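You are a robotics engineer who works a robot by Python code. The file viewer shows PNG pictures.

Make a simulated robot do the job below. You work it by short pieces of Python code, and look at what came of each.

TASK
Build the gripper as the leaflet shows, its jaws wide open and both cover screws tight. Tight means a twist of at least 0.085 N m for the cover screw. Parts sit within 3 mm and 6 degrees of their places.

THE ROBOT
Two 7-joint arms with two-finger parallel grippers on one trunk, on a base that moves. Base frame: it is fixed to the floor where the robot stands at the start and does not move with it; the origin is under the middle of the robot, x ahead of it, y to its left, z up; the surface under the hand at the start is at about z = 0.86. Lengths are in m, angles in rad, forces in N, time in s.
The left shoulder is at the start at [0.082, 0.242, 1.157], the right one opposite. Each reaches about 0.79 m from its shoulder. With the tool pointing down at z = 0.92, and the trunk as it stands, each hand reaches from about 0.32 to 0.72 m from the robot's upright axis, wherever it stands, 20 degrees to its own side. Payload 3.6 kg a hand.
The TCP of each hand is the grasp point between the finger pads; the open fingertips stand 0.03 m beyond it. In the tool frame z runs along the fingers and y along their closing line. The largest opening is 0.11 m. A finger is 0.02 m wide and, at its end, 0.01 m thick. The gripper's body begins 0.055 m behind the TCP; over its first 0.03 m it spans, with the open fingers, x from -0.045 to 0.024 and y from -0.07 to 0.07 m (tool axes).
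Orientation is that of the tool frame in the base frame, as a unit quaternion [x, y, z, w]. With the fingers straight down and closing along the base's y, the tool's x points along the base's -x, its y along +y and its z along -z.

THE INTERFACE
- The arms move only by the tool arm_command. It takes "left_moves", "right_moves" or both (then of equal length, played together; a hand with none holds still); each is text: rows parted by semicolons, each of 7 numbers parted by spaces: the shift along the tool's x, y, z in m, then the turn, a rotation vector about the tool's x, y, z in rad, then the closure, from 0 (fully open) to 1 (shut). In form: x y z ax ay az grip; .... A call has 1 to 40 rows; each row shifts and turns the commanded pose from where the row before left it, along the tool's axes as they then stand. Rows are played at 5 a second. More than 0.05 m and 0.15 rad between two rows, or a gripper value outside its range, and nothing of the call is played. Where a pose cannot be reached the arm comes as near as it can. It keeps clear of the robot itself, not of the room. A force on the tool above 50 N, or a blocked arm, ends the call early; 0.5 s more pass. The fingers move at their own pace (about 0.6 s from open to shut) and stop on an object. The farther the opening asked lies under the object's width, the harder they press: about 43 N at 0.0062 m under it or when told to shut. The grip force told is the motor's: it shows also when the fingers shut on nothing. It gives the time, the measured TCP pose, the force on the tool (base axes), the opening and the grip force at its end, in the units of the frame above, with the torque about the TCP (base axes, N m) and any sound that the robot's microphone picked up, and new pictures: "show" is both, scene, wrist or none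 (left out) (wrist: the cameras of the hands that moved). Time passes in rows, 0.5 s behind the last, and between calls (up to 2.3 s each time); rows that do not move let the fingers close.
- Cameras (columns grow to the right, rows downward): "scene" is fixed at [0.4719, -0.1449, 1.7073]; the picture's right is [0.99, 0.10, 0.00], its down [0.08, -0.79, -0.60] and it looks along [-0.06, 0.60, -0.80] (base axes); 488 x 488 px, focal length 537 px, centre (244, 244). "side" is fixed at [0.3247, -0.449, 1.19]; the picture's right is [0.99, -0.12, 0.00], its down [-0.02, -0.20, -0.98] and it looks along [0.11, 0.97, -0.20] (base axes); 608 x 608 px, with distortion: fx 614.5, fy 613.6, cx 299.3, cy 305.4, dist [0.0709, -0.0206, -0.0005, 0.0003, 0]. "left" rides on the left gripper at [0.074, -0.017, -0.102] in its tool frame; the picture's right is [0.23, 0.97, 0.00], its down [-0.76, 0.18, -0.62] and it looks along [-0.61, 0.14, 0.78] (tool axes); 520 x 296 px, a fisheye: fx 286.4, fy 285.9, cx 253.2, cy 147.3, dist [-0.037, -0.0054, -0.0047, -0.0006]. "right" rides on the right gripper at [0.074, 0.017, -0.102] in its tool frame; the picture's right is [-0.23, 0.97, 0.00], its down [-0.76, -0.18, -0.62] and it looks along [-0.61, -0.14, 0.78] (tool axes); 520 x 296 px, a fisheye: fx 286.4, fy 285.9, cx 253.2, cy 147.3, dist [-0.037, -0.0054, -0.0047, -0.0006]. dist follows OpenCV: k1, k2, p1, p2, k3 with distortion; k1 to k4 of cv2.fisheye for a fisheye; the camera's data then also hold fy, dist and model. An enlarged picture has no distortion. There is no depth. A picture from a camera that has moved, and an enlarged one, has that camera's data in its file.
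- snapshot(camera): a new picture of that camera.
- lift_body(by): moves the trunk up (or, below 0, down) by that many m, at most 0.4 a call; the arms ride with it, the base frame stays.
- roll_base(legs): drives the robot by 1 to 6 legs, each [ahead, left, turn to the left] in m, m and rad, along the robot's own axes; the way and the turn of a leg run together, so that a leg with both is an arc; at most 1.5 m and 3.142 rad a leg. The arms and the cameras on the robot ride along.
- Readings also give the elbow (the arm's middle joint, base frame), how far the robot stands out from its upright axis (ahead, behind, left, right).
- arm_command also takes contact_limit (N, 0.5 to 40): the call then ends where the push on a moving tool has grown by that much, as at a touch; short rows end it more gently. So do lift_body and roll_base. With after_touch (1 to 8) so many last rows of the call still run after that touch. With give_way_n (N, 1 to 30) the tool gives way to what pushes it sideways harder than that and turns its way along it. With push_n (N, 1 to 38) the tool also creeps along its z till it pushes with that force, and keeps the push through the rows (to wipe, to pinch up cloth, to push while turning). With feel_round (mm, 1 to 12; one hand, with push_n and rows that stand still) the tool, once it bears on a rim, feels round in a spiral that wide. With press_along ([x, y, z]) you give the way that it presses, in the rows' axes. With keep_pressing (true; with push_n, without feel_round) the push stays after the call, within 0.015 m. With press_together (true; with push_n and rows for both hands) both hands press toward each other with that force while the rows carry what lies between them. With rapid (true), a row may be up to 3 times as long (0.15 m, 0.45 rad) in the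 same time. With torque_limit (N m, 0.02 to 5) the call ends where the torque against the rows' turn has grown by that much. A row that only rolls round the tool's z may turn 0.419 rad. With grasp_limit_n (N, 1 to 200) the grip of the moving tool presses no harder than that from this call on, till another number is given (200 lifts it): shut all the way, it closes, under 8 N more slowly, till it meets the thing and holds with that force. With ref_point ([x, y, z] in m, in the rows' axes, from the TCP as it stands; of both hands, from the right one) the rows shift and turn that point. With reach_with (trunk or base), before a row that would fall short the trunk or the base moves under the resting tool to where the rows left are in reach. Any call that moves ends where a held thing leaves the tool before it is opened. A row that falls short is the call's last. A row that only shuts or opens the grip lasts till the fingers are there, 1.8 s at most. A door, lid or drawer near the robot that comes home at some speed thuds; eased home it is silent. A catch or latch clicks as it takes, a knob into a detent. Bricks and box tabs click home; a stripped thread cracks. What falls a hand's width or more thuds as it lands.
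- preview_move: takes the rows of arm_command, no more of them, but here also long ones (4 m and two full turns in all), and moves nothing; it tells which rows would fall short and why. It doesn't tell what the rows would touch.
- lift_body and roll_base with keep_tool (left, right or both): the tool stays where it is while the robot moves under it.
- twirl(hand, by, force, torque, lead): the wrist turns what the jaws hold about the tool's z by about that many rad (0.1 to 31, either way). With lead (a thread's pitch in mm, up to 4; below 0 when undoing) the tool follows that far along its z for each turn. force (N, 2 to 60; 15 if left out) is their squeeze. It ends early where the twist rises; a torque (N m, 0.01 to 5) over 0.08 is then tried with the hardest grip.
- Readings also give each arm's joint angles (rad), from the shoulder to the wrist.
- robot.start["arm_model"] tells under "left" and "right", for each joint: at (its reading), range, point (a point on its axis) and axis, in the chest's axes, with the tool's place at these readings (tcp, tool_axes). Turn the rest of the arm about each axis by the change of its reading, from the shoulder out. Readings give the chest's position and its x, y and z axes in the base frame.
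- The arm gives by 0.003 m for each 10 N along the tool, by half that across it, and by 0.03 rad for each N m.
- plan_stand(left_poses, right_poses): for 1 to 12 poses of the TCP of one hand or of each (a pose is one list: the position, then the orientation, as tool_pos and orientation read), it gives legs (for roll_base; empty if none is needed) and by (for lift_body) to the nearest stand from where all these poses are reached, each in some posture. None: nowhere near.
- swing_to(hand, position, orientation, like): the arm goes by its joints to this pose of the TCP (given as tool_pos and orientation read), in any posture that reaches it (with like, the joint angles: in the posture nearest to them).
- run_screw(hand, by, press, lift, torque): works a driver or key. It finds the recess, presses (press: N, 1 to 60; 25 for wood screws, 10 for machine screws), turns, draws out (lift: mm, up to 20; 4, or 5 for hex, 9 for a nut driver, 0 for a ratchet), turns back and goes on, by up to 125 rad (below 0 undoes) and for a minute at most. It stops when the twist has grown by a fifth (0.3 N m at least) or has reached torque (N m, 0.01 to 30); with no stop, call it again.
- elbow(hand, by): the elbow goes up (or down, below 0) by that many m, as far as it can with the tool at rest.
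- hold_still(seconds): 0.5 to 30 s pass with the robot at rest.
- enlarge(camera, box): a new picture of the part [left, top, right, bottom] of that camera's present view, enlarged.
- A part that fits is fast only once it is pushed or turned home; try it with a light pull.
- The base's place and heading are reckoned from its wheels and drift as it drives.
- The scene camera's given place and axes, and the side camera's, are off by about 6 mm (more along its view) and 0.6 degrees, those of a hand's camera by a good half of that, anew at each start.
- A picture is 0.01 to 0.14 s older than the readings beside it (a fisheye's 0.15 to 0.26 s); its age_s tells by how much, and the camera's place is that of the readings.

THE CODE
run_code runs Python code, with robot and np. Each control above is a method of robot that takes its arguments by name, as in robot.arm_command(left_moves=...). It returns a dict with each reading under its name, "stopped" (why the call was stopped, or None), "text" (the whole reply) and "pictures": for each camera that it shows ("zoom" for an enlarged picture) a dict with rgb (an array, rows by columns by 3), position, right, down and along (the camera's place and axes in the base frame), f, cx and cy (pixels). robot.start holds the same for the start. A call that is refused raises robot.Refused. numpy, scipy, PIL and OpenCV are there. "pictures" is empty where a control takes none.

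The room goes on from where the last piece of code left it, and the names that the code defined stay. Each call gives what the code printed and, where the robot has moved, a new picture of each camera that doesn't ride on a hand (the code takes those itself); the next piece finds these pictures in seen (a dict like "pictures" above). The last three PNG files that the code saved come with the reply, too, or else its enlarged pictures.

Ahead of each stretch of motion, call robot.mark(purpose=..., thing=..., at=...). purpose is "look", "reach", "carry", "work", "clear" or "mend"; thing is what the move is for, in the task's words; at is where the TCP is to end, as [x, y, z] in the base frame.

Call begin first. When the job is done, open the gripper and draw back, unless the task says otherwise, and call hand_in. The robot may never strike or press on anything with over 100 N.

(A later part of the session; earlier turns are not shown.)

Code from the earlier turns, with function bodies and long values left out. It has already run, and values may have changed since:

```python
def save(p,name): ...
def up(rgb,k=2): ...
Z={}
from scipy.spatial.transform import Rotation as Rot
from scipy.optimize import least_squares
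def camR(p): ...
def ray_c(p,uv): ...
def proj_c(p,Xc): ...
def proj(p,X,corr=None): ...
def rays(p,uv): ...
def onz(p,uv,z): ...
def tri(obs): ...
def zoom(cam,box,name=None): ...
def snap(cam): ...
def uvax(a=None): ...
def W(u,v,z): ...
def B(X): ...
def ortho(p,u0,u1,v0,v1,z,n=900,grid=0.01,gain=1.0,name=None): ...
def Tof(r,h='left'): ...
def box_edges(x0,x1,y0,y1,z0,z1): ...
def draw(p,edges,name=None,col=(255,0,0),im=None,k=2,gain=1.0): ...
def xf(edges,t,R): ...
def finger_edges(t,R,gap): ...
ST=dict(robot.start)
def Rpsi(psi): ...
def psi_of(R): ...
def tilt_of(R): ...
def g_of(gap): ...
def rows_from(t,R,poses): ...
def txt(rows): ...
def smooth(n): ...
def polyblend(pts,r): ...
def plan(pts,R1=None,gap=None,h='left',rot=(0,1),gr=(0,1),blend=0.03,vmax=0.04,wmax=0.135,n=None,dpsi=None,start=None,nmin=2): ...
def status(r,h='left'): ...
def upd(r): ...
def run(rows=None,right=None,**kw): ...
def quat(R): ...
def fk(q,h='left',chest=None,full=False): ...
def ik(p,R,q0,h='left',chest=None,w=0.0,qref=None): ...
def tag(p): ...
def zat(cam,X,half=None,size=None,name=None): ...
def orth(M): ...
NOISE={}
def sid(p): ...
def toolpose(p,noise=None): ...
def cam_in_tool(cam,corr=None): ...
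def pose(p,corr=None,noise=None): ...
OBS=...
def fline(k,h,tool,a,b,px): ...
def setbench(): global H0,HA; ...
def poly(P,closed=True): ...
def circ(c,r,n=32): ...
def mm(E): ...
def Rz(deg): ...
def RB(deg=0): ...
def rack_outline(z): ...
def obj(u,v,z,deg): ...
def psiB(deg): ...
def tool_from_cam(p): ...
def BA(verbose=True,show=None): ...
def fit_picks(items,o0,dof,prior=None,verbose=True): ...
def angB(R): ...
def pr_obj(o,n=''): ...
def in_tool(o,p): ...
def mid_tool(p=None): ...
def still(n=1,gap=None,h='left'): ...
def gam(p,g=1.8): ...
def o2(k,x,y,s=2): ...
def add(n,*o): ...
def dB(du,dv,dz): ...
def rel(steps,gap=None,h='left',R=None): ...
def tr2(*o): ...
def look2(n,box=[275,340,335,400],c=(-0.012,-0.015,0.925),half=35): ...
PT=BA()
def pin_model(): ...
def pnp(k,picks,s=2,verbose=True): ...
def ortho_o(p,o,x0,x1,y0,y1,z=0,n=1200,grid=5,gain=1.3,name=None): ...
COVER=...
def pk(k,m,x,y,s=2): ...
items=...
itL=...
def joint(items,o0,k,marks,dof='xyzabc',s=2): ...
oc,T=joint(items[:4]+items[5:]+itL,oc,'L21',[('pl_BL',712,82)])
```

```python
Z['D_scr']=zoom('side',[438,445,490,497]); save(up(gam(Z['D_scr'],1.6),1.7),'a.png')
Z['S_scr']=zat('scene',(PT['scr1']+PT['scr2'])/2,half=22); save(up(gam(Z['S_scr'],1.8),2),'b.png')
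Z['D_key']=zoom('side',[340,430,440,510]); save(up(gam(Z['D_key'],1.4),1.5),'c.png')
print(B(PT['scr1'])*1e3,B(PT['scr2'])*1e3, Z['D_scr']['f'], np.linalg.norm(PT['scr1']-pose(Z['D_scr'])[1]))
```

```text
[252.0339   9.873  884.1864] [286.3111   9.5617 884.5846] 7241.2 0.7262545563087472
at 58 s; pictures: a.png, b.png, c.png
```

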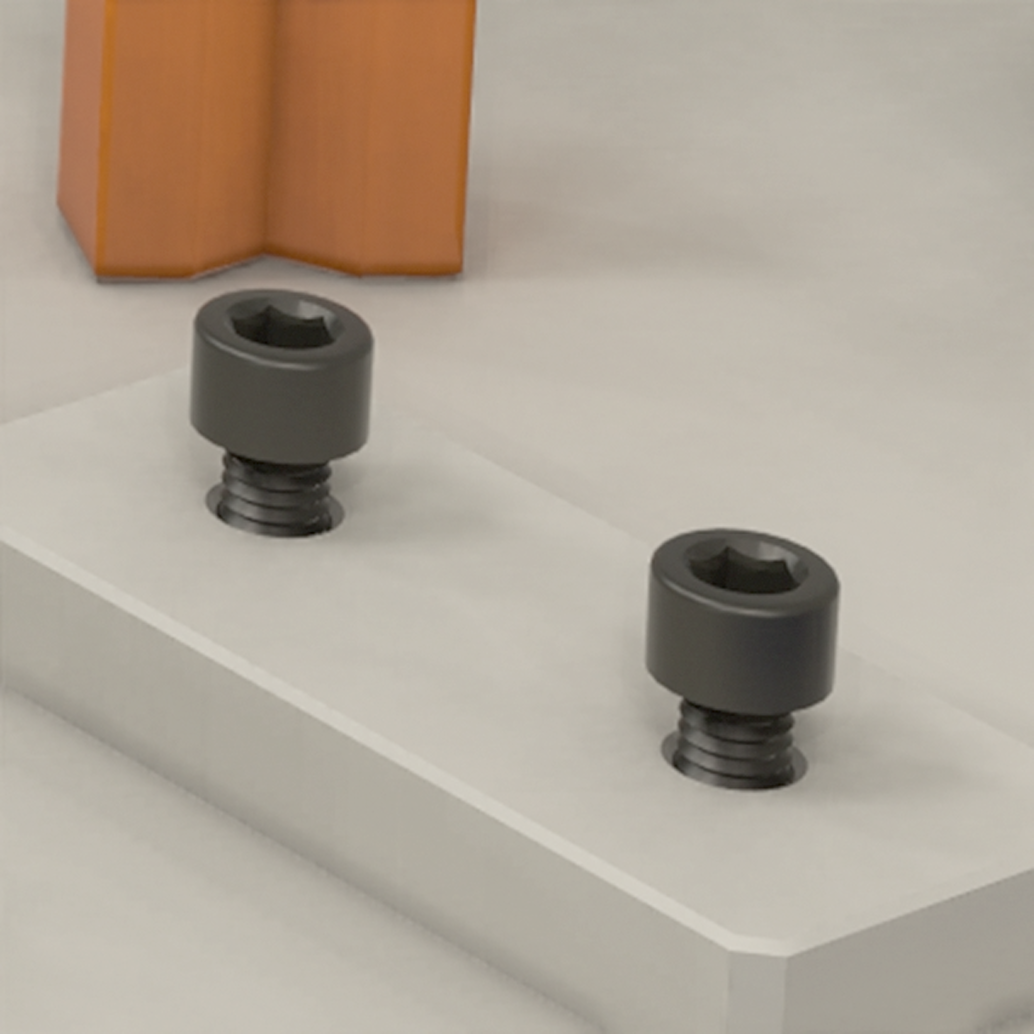

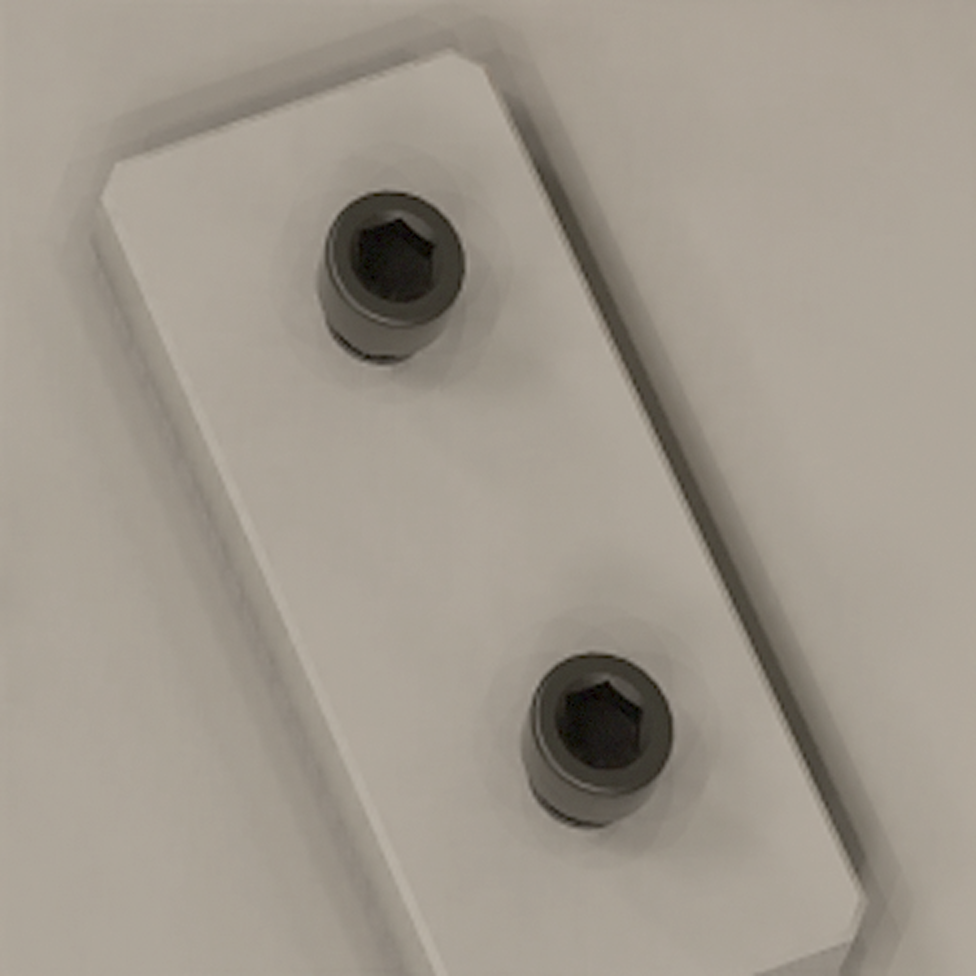

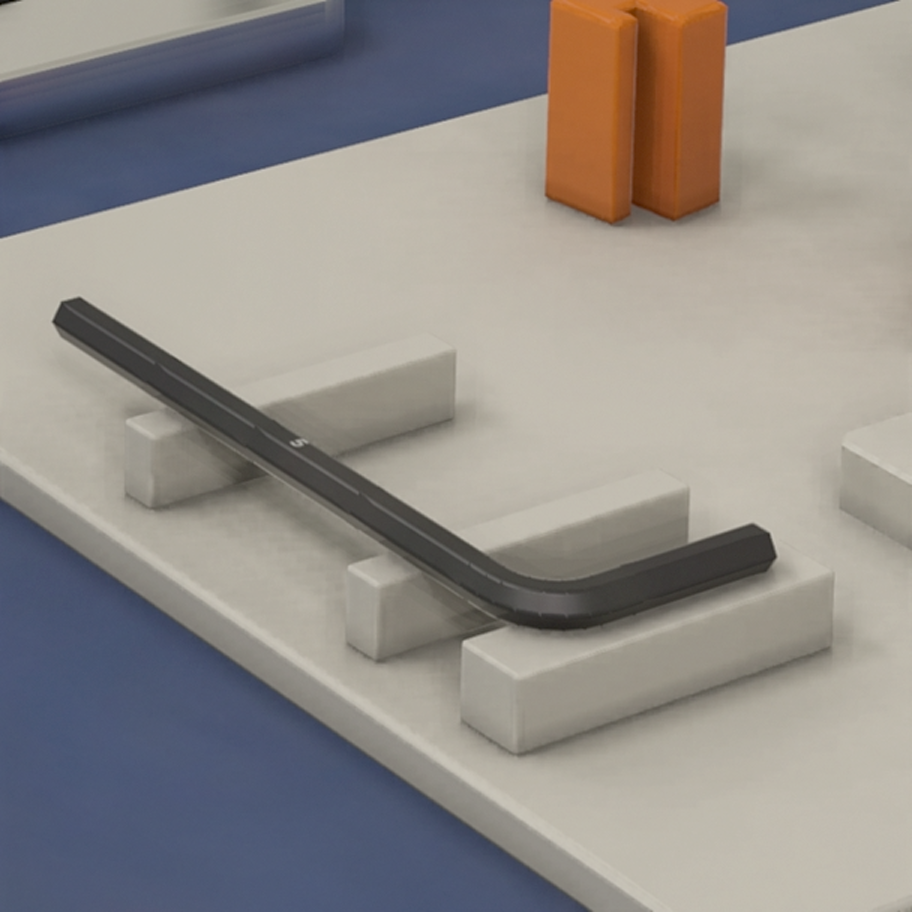

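```python
add('scr1',o2('D_scr',284,325,1.7),o2('S_scr',396,258)); add('scr2',o2('D_scr',746,566,1.7),o2('S_scr',602,722))
for n in('scr1','scr2'): print(n,tr2(*OBS[n][-2:]))
robot.mark(purpose='clear',thing='cover',at=list(Tof(ST)[0]+[0,0,0.04]))
r=run(rel([(0,0,3),(0,0,0,0,0.076)]))
S1=tri([(Z[k],(u,v)) for k,u,v in OBS['scr1'][-2:]])[0]
gS=S1+[0,0,0.03-0.006]
robot.mark(purpose='reach',thing='first cover screw',at=list(gS))
T=(W(0,0,0.9465),Tof(ST)[1]); t0=T[0]
rows=plan([t0+[0,0,0.042],gS+[0,0,0.075],gS+[0,0,0.02]],Rpsi(psiB(282)),start=T,gap=0.022,rot=(0.18,0.92),gr=(0.3,0.7),blend=[0.018,0.05],vmax=0.04)
print(len(rows),robot.preview_move(left_moves=txt(rows))['text'])
```

```text
scr1 (array([252.51,   9.77, 884.12]), array([0.07, 0.07]))
scr2 (array([286.45,   9.71, 884.14]), array([0.01, 0.01]))
t=58.8 stop: None | pos [0.4548 0.3896 0.9453] B [ -1.3347  -0.1145 945.3   ] psi 114.34 tilt [ 0.25 -0.03] F [0.6, -1.1, 0.5] T [0.01, -0.01, 0.02] gap 0.0762 gf 0.2
  >> left joints allow a turn about the tool's z of: [3.491, -2.967]
23 every row is in reach
at 59 s; pictures: scene, side
```

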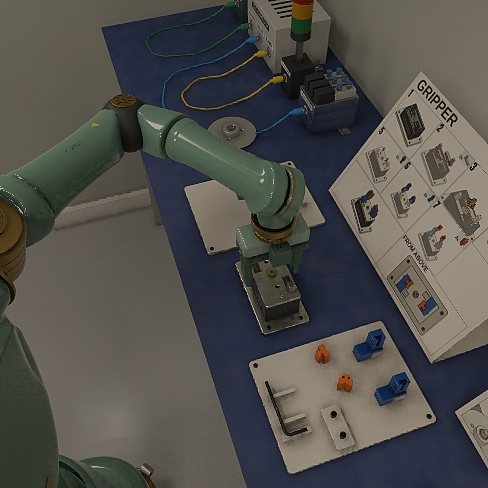

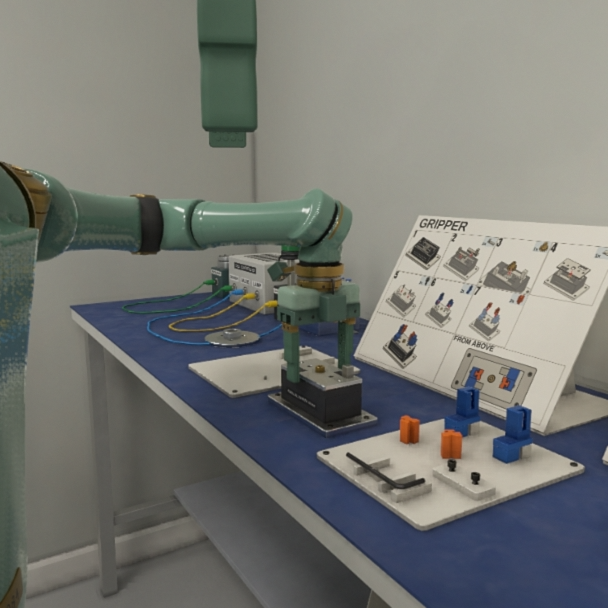

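```python
r=run(rows); T=mid_tool(); pr_obj(T,'tool'); print(ST['left_joint angles'],ST['chest position'])
Z['L24']=tag(zoom('left',[150,0,400,200])); save(up(gam(Z['L24'],1.3)),'a.png')
Z['D24']=zat('side',S1+[0,0,0.012],half=40)
SCREW=mm(circ((0,0,0),5)+circ((0,0,-6),5))
im=draw(Z['D24'],xf(SCREW,S1,np.eye(3)),k=1.5); draw(Z['D24'],finger_edges(*T,ST['left_finger_gap']),'b.png',col=(0,255,255),im=im,k=1.5)
Z['D24h']=zoom('side',[272,340,372,440]); save(up(gam(Z['D24h'],1.4),1.5),'c.png')
Z['S24h']=zat('scene',W(0,0,0.92),half=42)
```

```text
t=63.6 stop: None | pos [0.5704 0.1653 0.9254] B [250.6764  12.702  925.4   ] psi 216.11 tilt [-0.22 -0.07] F [-0.5, 0.4, -0.7] T [0.0, -0.04, -0.01] gap 0.0225 gf 0.1
  >> left joints allow a turn about the tool's z of: [5.585, -1.396]
cam-TCP [-0.53  0.22  0.22] [0.08 0.12 0.03]
tool B [250.42  12.47 925.53] ang 281.77 tilt [-0.1  -0.27]
[1.696, 0.515, -1.628, 1.405, 2.108, -1.794, 2.082] [0.0629, 0.0003, 1.1601]
at 64 s; pictures: scene, side, a.png, b.png, c.png
```

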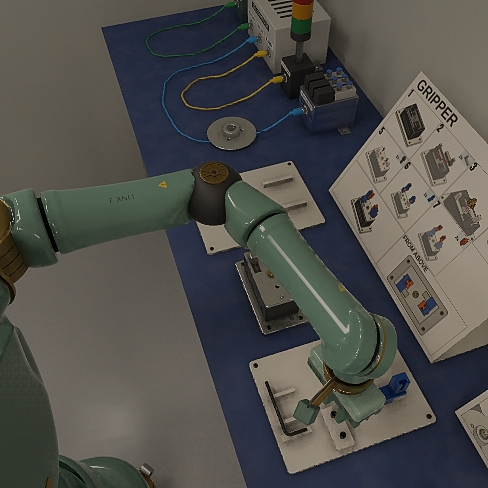

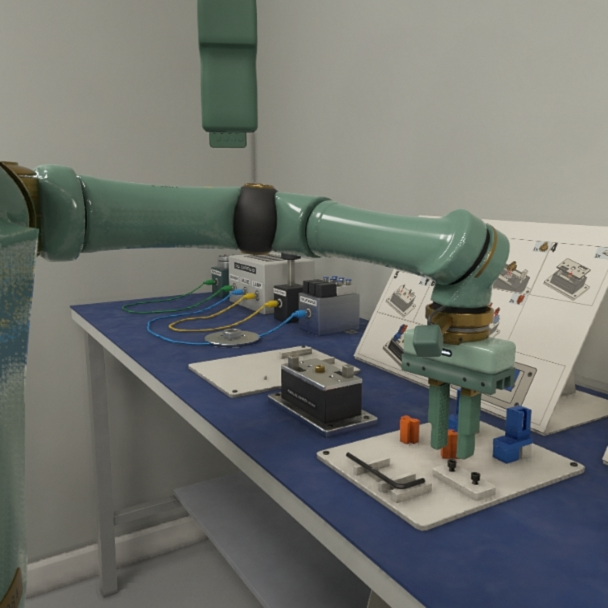

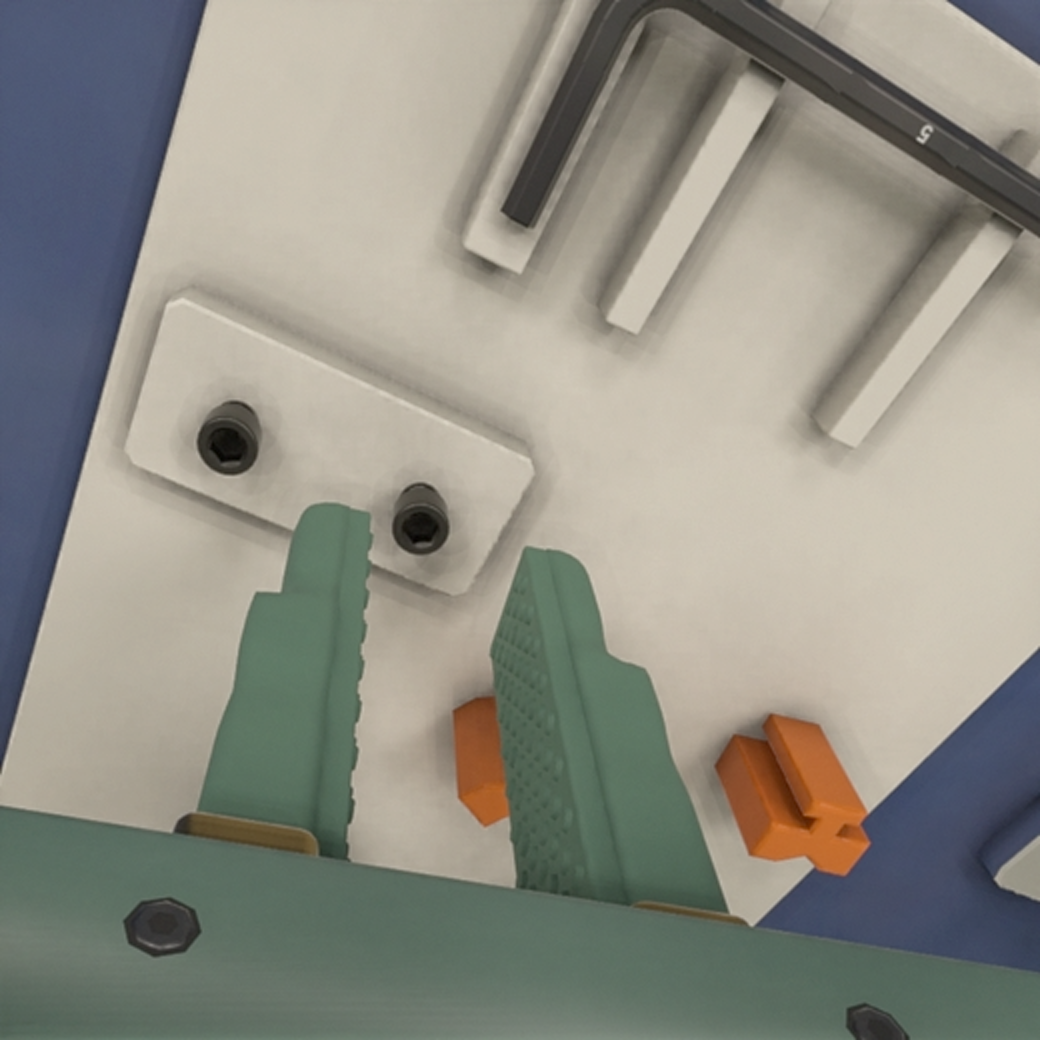

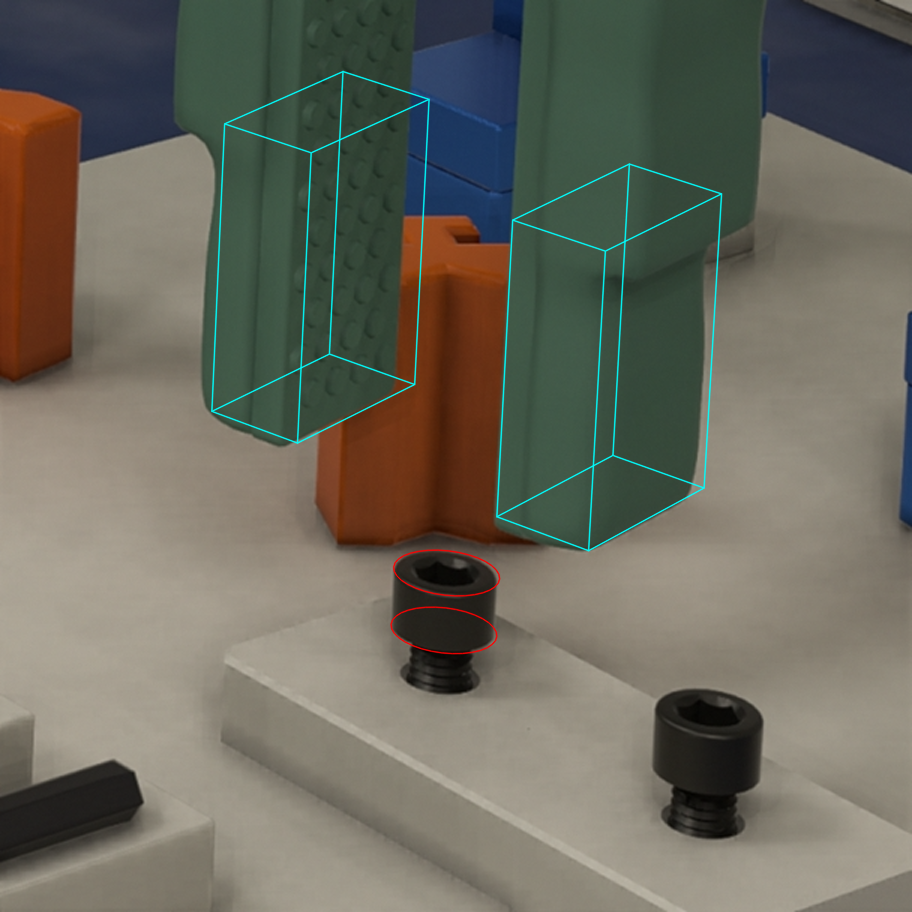

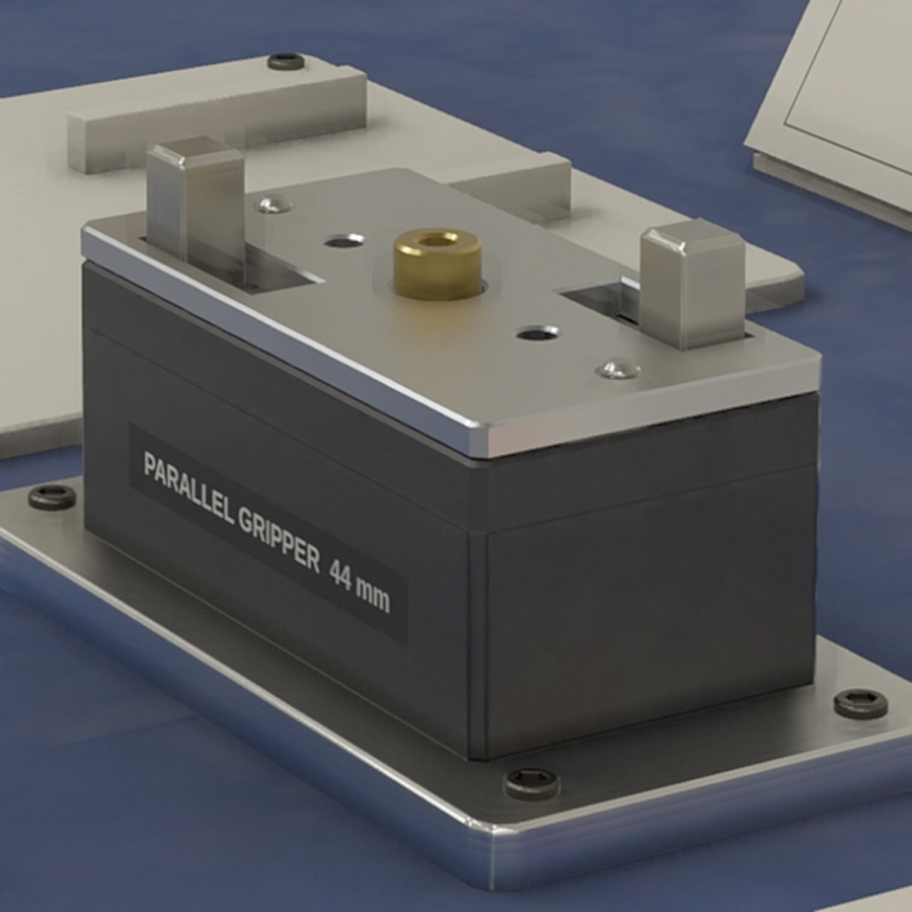

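```python
Z['L24b']=tag(zoom('left',[190,80,280,160])); save(up(gam(Z['L24b'],1.5)),'a.png')
def fpx(*q,s=1.5): return [((x+.5)/s-.5,(y+.5)/s-.5) for x,y in q]
g3=0.01125
fline('D24','left','L24',[-.01,g3,.03],[-.01,g3,0],fpx((409,150),(399,350)))
fline('D24','left','L24',[-.01,g3,.03],[.01,g3,.03],fpx((300,439),(340,420)))
fline('D24','left','L24',[.01,-g3,.03],[.01,-g3,0],fpx((510,290),(496,500)))
add('scr1',o2('L24',421,527)); add('scr2',o2('L24',227,446))
add('rest3',o2('L24',854,447),o2('D_key',424,331,1.5)); add('rest2',o2('L24',639,333),o2('D_key',658,469,1.5),o2('S_r2',207,184,1)); 
add('rest3b',o2('L24',828,435),o2('D_key',456,348,1.5)); add('rest1',o2('L24',465,248),o2('D_key',834,573,1.5),o2('S_r2',246,275,1))
PT=BA(show=['scr1','scr2']); setbench()
T=toolpose(Z['L24']); pr_obj(T,'tool'); print(B(PT['scr1'])*1e3, (PT['scr1']-T[0])@T[1]*1e3)
print('cover holes',tr2(o2('D24h',537,333,1.5),o2('S23',544,659)),tr2(o2('D24h',344,241,1.5),o2('S23',425,390)))
```

```text
scene [-3.64  5.09 -0.61] [ 0.67 -0.32  0.57] sd [2.04 1.9  1.57] [0.11 0.12 0.12]
side [ 2.56  1.05 -1.37] [0.06 0.05 0.17] sd [1.14 1.34 1.64] [0.09 0.07 0.12]
left [-0.35 -3.71 -4.84] [0.24 0.14 0.12] sd [0.36 0.36 0.4 ] [0.13 0.12 0.08]
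right [ 2.52 -2.99  0.22] [ 0.34 -0.22 -0.15] sd [2.2  2.38 1.72] [0.26 0.26 0.19]
L_cov true-TCP [ 0.48 -1.05 -0.46] [-0.11 -0.    0.07]  true-cam [ 0.64 -0.22  0.09] [-0.14  0.03 -0.02]
L1_c true-TCP [-0.55 -0.31 -0.72] [ 0.   -0.02 -0.06]  true-cam [-0.38  0.1  -0.91] [ 0.06 -0.01  0.04]
L2_c true-TCP [ 1.43  1.24 -0.91] [ 0.01 -0.03 -0.03]  true-cam [-0.68  0.56 -2.15] [0.03 0.13 0.06]
L5a true-TCP [-0.19  0.24  1.95] [-0.03 -0.11  0.03]  true-cam [-0.23  0.41  1.83] [ 0.06  0.02 -0.06]
L11 true-TCP [ 0.97 -1.73  3.07] [-0.03 -0.09  0.01]  true-cam [ 0.53 -0.77  3.34] [-0.    0.1  -0.01]
L24 true-TCP [-0.47  0.79  0.06] [0.06 0.09 0.02]  true-cam [ 0.07  0.56 -0.16] [-0.02 -0.03 -0.  ]
R_t true-TCP [-0.72  0.33 -1.18] [0.06 0.06 0.01]  true-cam [-0.46 -0.4  -0.18] [-0.02 -0.03  0.02]
dg 0.0011345414870832919
  big chF_RB D11 [ 7.4 -0.5]
  big chF_RB D5a [-3.8  0.5]
  big slotA_fo D_cov [ 2.5 -0.4]
  big slotB_no D_cov [-2.8  0.7]
  big cov cFR D_cov [3.3 0.1]
  big slotB_fo D_cov [ 6.5 -1.6]
  big scr2 D_r1 [1.  2.1]
  big dowelR L11 [0.8 2.9]
  big rest3 L24 [3.8 0. ]
  big rest3b L24 [ 2.1 -0. ]
  big slotB_fo L2_c [ 0.4 -2.1]
  big chB_LB S5 [-0.9 -2.7]
  big cov cFR S_t2 [-2.  -2.5]
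  big finger L2_f [2.  2.9]
  big finger D24 [-6.1 -6.5]
scr1 [0.5686 0.1617 0.8848] [253.2   9.6 884.8]
scr2 [0.5826 0.1308 0.8849] [287.2   9.6 884.9]
[0.4556 0.3882] 24.315006172738862
tool B [249.5   12.73 925.46] ang 281.82 tilt [-0.11 -0.29]
[252.9234   9.7362 884.8072] [ 3.4455 -2.8623 40.6634]
cover holes (array([ 27.84,   0.05, 921.57]), array([0.13, 0.13])) (array([-28.14,   0.19, 921.62]), array([0.07, 0.07]))
at 64 s; pictures: a.png
```

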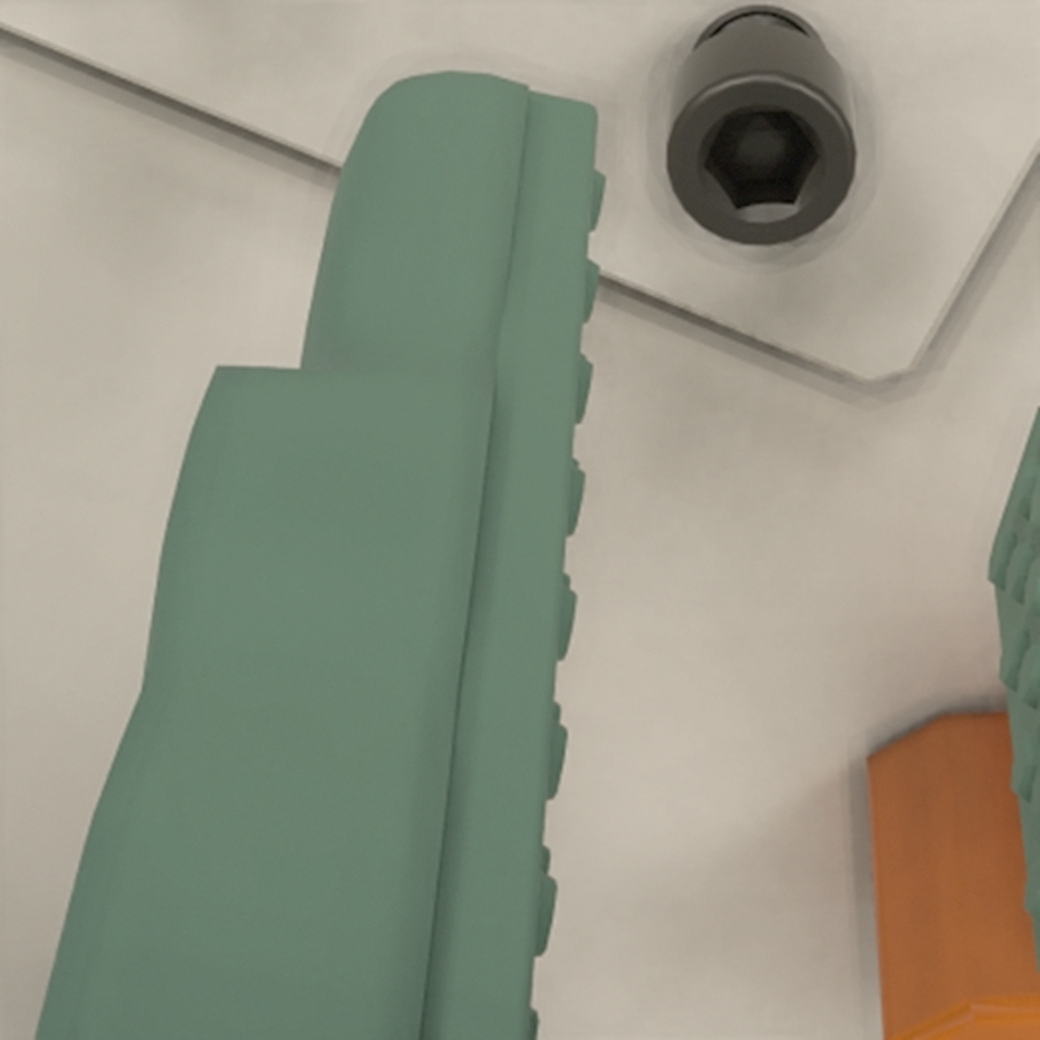

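```python
gS=PT['scr1']+[0,0,0.0245]
rows=plan([gS+[0,0,0.008],gS],Rpsi(psiB(282)),start=T,gap=0.018,vmax=0.006,blend=0.005)
rows=np.vstack([rows,still(1,0.004),still(1)])
r=run(rows); T=mid_tool(); pr_obj(T,'tool')
Z['L25']=tag(zoom('left',[215,65,305,155])); save(up(gam(Z['L25'],1.5)),'a.png')
Z['D25']=zoom('side',[425,435,480,490]); save(up(gam(Z['D25'],1.5),1.5),'b.png')
print(proj(Z['L25'],T[0]+T[1]@[0,0,0.0245])*2+.5)
```

```text
t=65.9 stop: None | pos [0.5679 0.1598 0.9084] B [254.3883   8.284  908.4   ] psi 216.36 tilt [ 0.25 -0.04] F [-0.2, 0.1, -0.3] T [-0.02, 0.03, 0.0] gap 0.022 gf 0.1
  >> left joints allow a turn about the tool's z of: [5.411, -1.396]
cam-TCP [-0.27  0.5   0.46] [ 0.18 -0.11  0.06]
tool B [254.05   8.26 908.68] ang 282.08 tilt [0.07 0.32]
[[513.1264 516.6462]]
at 66 s; pictures: scene, side, a.png, b.png
```

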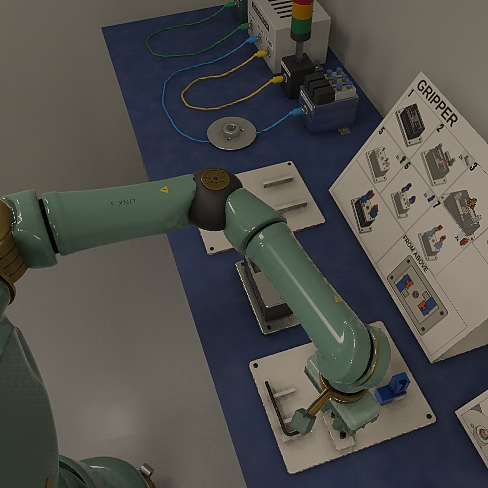

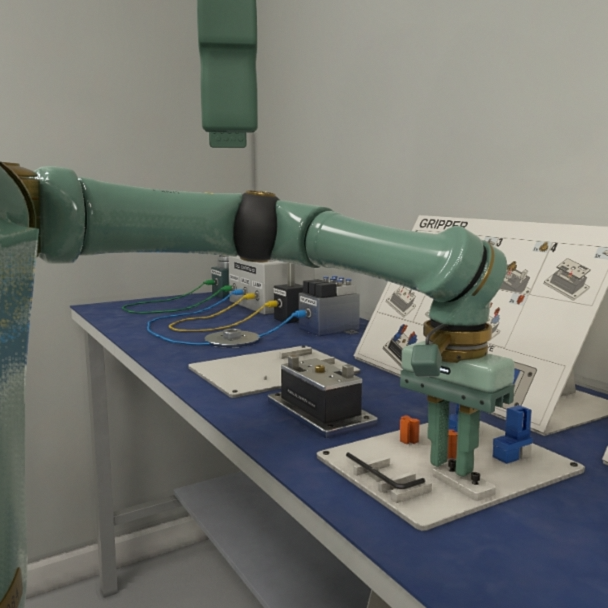

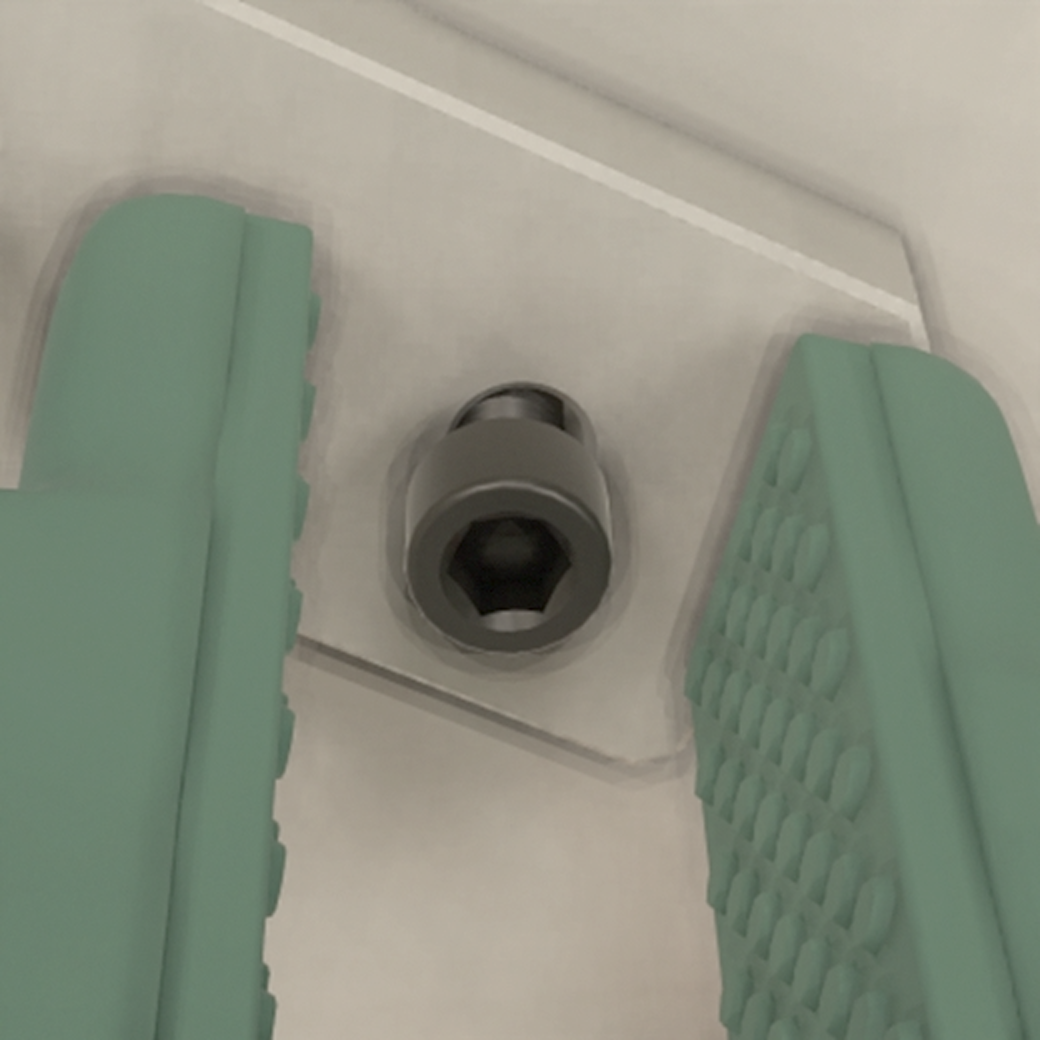

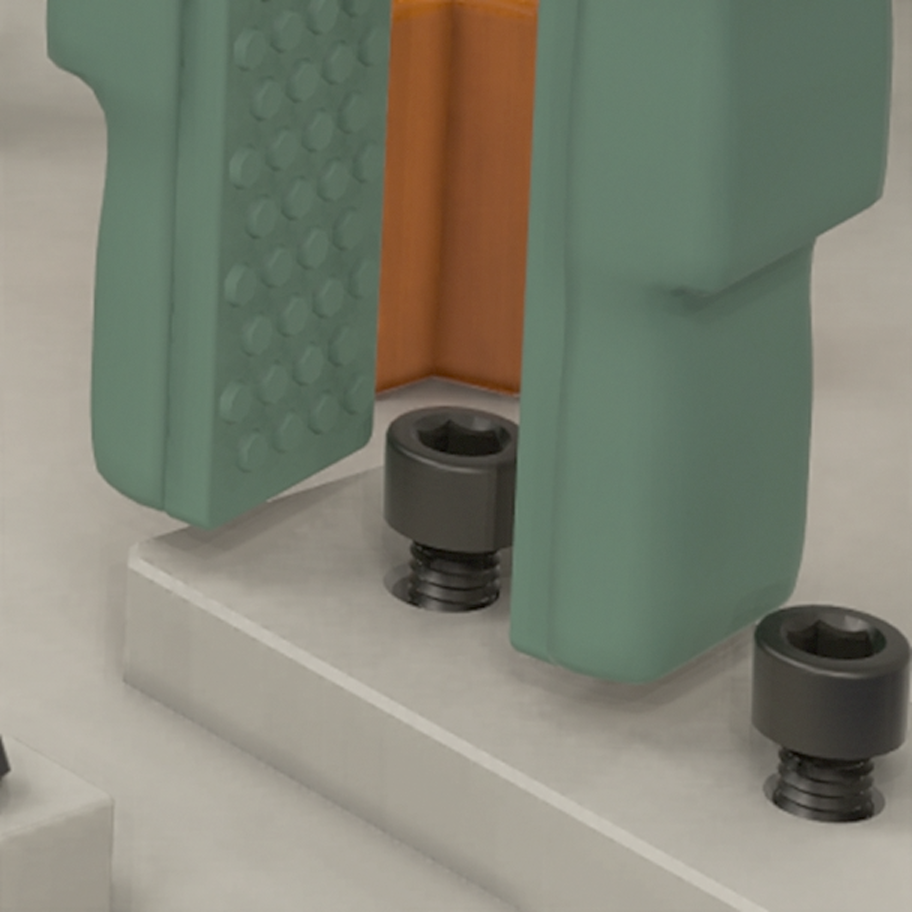

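```python
def finger_fit(kL,kD,items,lines,s=1.5):
    """tool pose from hand-camera landmarks and finger edges in a fixed camera"""
    p=Z[kL]; key=sid(p); t,R=p['tool']; t2,R2=tool_from_cam(p); alt=np.r_[t2-t,Rot.from_matrix(R2@R.T).as_rotvec()]
    def f(x):
        NOISE[key]=x; tt,RR=toolpose(p); res=[]
        for X,a,b in items: res.append((proj(p,PT[X] if isinstance(X,str) else X)[0]-((np.array([a,b])+.5)/2-.5))/2)
        for m,a,b in lines: res.append((proj(Z[kD],tt+RR@np.array(m)/1000)[0]-((np.array([a,b])+.5)/s-.5))/3)
        return np.concatenate(res+[(x-alt/2)[:3]/0.002,(x-alt/2)[3:]/0.0015])
    so=least_squares(f,alt/2,x_scale=1e-3); f(so.x); print('res',so.fun.round(1)); return toolpose(p)
print('screw by side at z', B(onz(Z['D25'],o2('',458,434,1.5)[1:],0.8848))*1e3, 'scr2',B(onz(Z['D25'],o2('',833,635,1.5)[1:],0.8848))*1e3)
Sx=onz(Z['D25'],o2('',458,434,1.5)[1:],0.8848)
T=finger_fit('L25','D25',[(Sx,509,567)],[((9,12,30),214,528),((-9,12,30),371,440),((9,-12,30),511,646)])
pr_obj(T,'tool'); print((Sx-T[0])@T[1]*1e3)
im=draw(Z['D25'],finger_edges(*T,0.022),'b.png',col=(0,255,255),k=1.5,gain=1.5)
```

```text
screw by side at z [253.1682  10.3277 884.8   ] scr2 [286.779    9.8466 884.8   ]
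res [-0.   0.  -0.7 -0.5 -1.5  0.5  2.2 -0.1  0.   0.2 -0.4  0.  -0.  -0.3]
tool B [253.73   8.45 907.75] ang 282.05 tilt [0.08 0.31]
[-1.8434  0.2168 22.9555]
at 66 s; pictures: b.png
```

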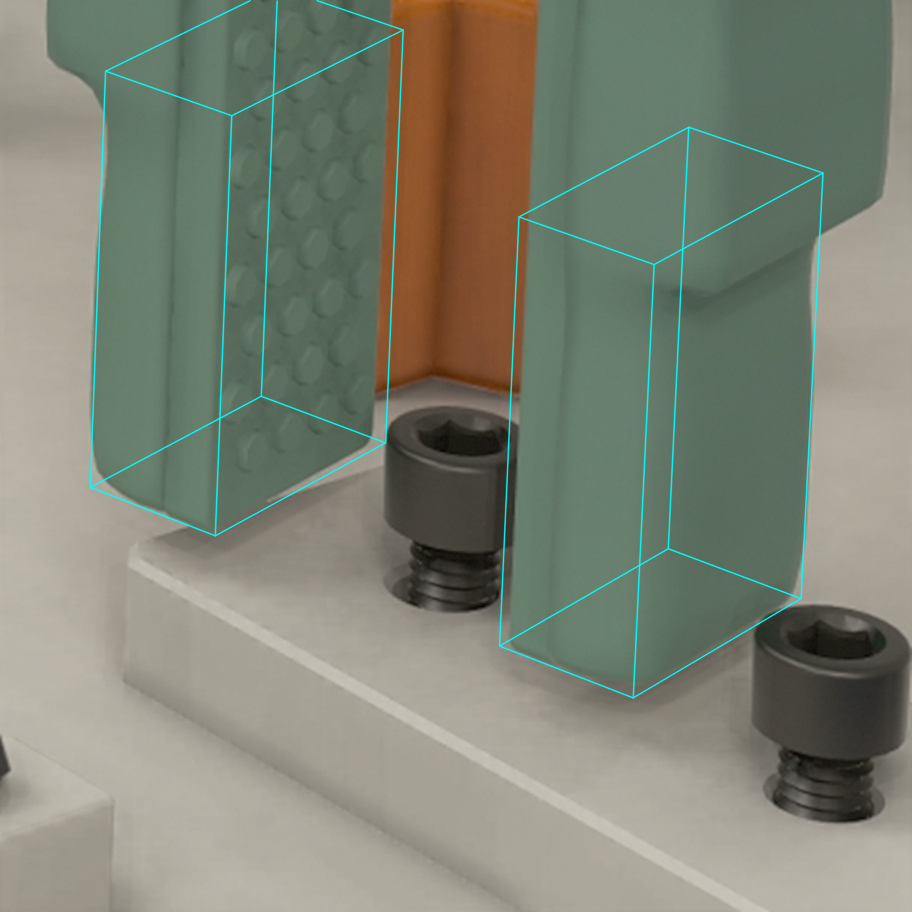

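```python
r=run(np.array([[-0.0016,0.0002,-0.001,0,0,0,g_of(0.015)],[0,0,0,0,0,0,g_of(0.003)],[0,0,0,0,0,0,g_of(0.003)]])); T=mid_tool()
Z['L26']=tag(zoom('left',[215,65,305,155])); save(up(gam(Z['L26'],1.5)),'a.png')
Z['D26']=zoom('side',[425,435,480,490]); save(up(gam(Z['D26'],1.5),1.5),'b.png')
```

```text
t=66.8 stop: None | pos [0.569  0.1609 0.91  ] B [253.8388   9.7393 910.    ] psi 216.36 tilt [ 0.14 -0.07] F [-1.5, -0.3, -0.2] T [-0.01, 0.04, 0.03] gap 0.0087 gf 23.0
  >> left joints allow a turn about the tool's z of: [5.411, -1.396]
cam-TCP [ 0.13 -0.32  0.23] [ 0.03 -0.05  0.06]
at 67 s; pictures: scene, side, a.png, b.png
```

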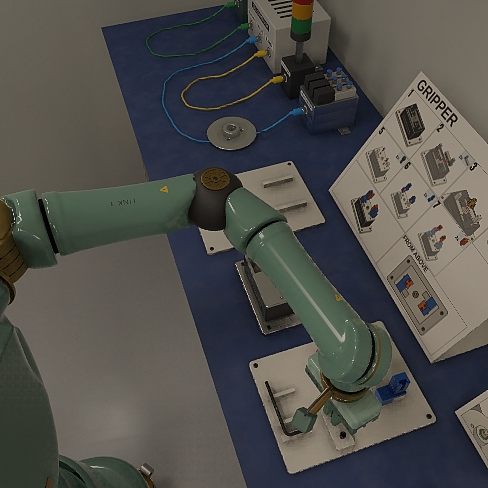

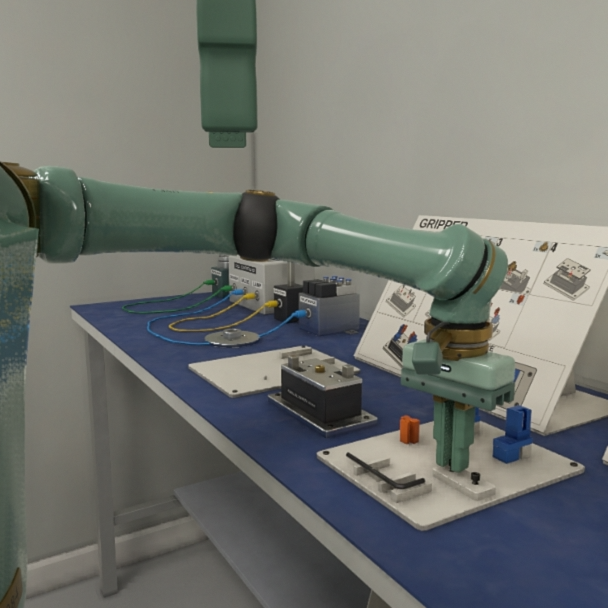

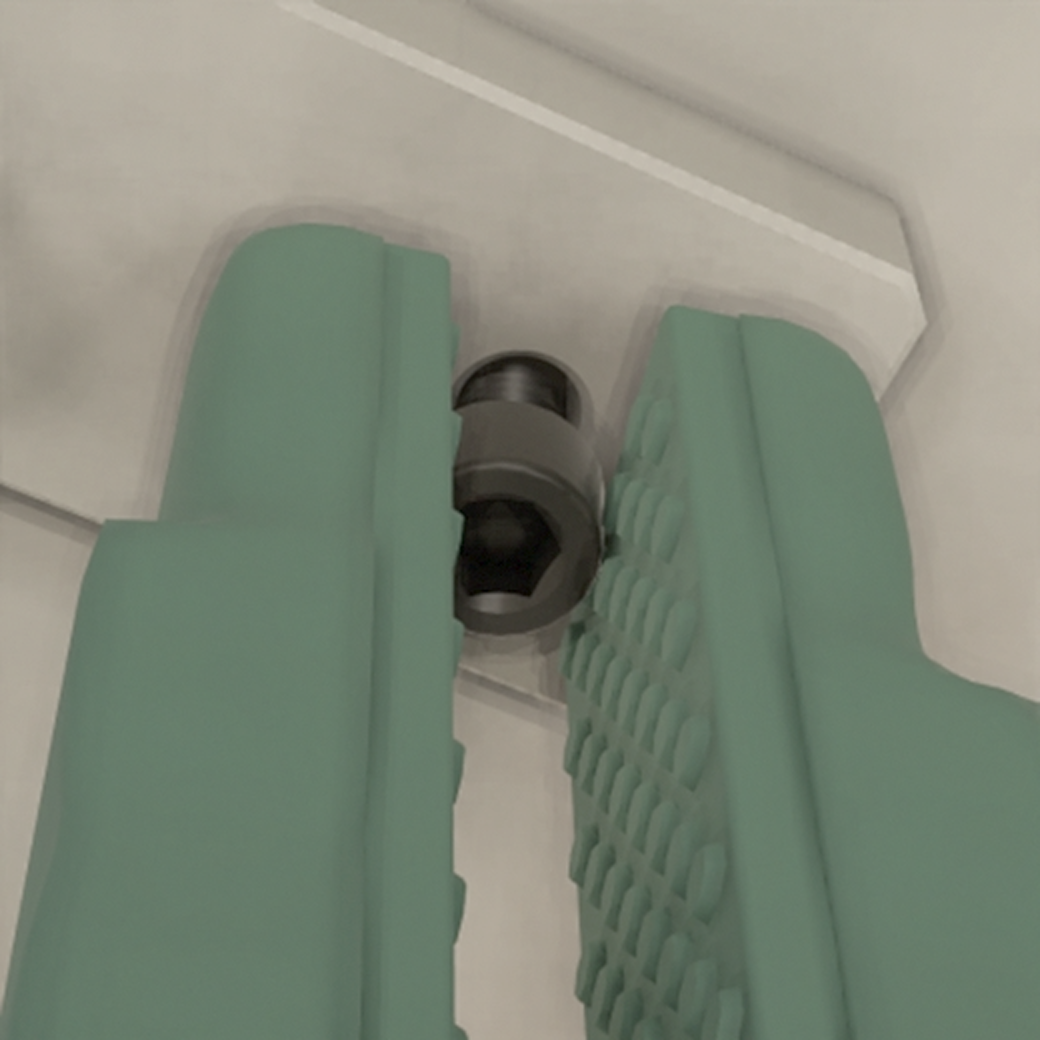

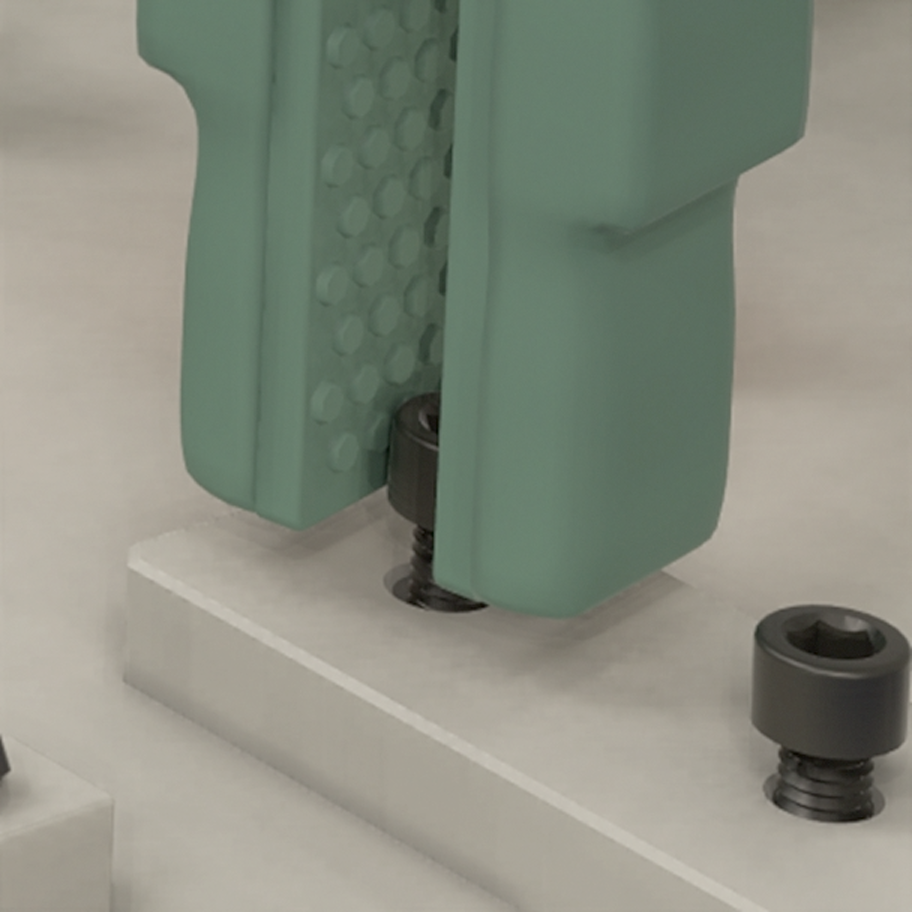

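```python
CT=0.9216
T=(PT['scr1']+[0,0,0.0243],Rpsi(psiB(282)))
tgt=W(-0.028,0,CT+0.005+0.0435)
robot.mark(purpose='carry',thing='first cover screw',at=list(W(-0.028,0,0.958)))
t0=T[0]
rows=plan([t0+[0,0,0.088],tgt+[0,0,0.028],tgt],Rpsi(psiB(282)),start=T,blend=[0.06,0.018],vmax=0.038)
print(len(rows),robot.preview_move(left_moves=txt(rows))['text'])
r=run(rows); T=mid_tool(); pr_obj(T,'tool'); print(ST['left_joint angles'])
Z['L27']=tag(zoom('left',[170,0,370,170])); save(up(gam(Z['L27'],1.3)),'a.png')
look2('27',box=[285,340,335,390],c=(-0.028,0,0.93),half=25)
```

```text
14 every row is in reach
t=70.0 stop: None | pos [0.4434 0.4125 0.9711] B [-27.1593  -1.1223 971.1   ] psi 216.47 tilt [ 0.36 -0.  ] F [0.1, 0.0, -0.2] T [0.0, 0.01, -0.03] gap 0.0086 gf 23.1
  >> left joints allow a turn about the tool's z of: [4.887, -1.222]
cam-TCP [-0.76 -0.68 -0.49] [0.01 0.12 0.01]
tool B [-26.97  -1.71 970.81] ang 282.16 tilt [0.12 0.26]
[1.792, 1.34, -1.613, 1.897, 2.194, -1.908, 1.806]
at 70 s; pictures: scene, side, a.png, b.png, c.png
```

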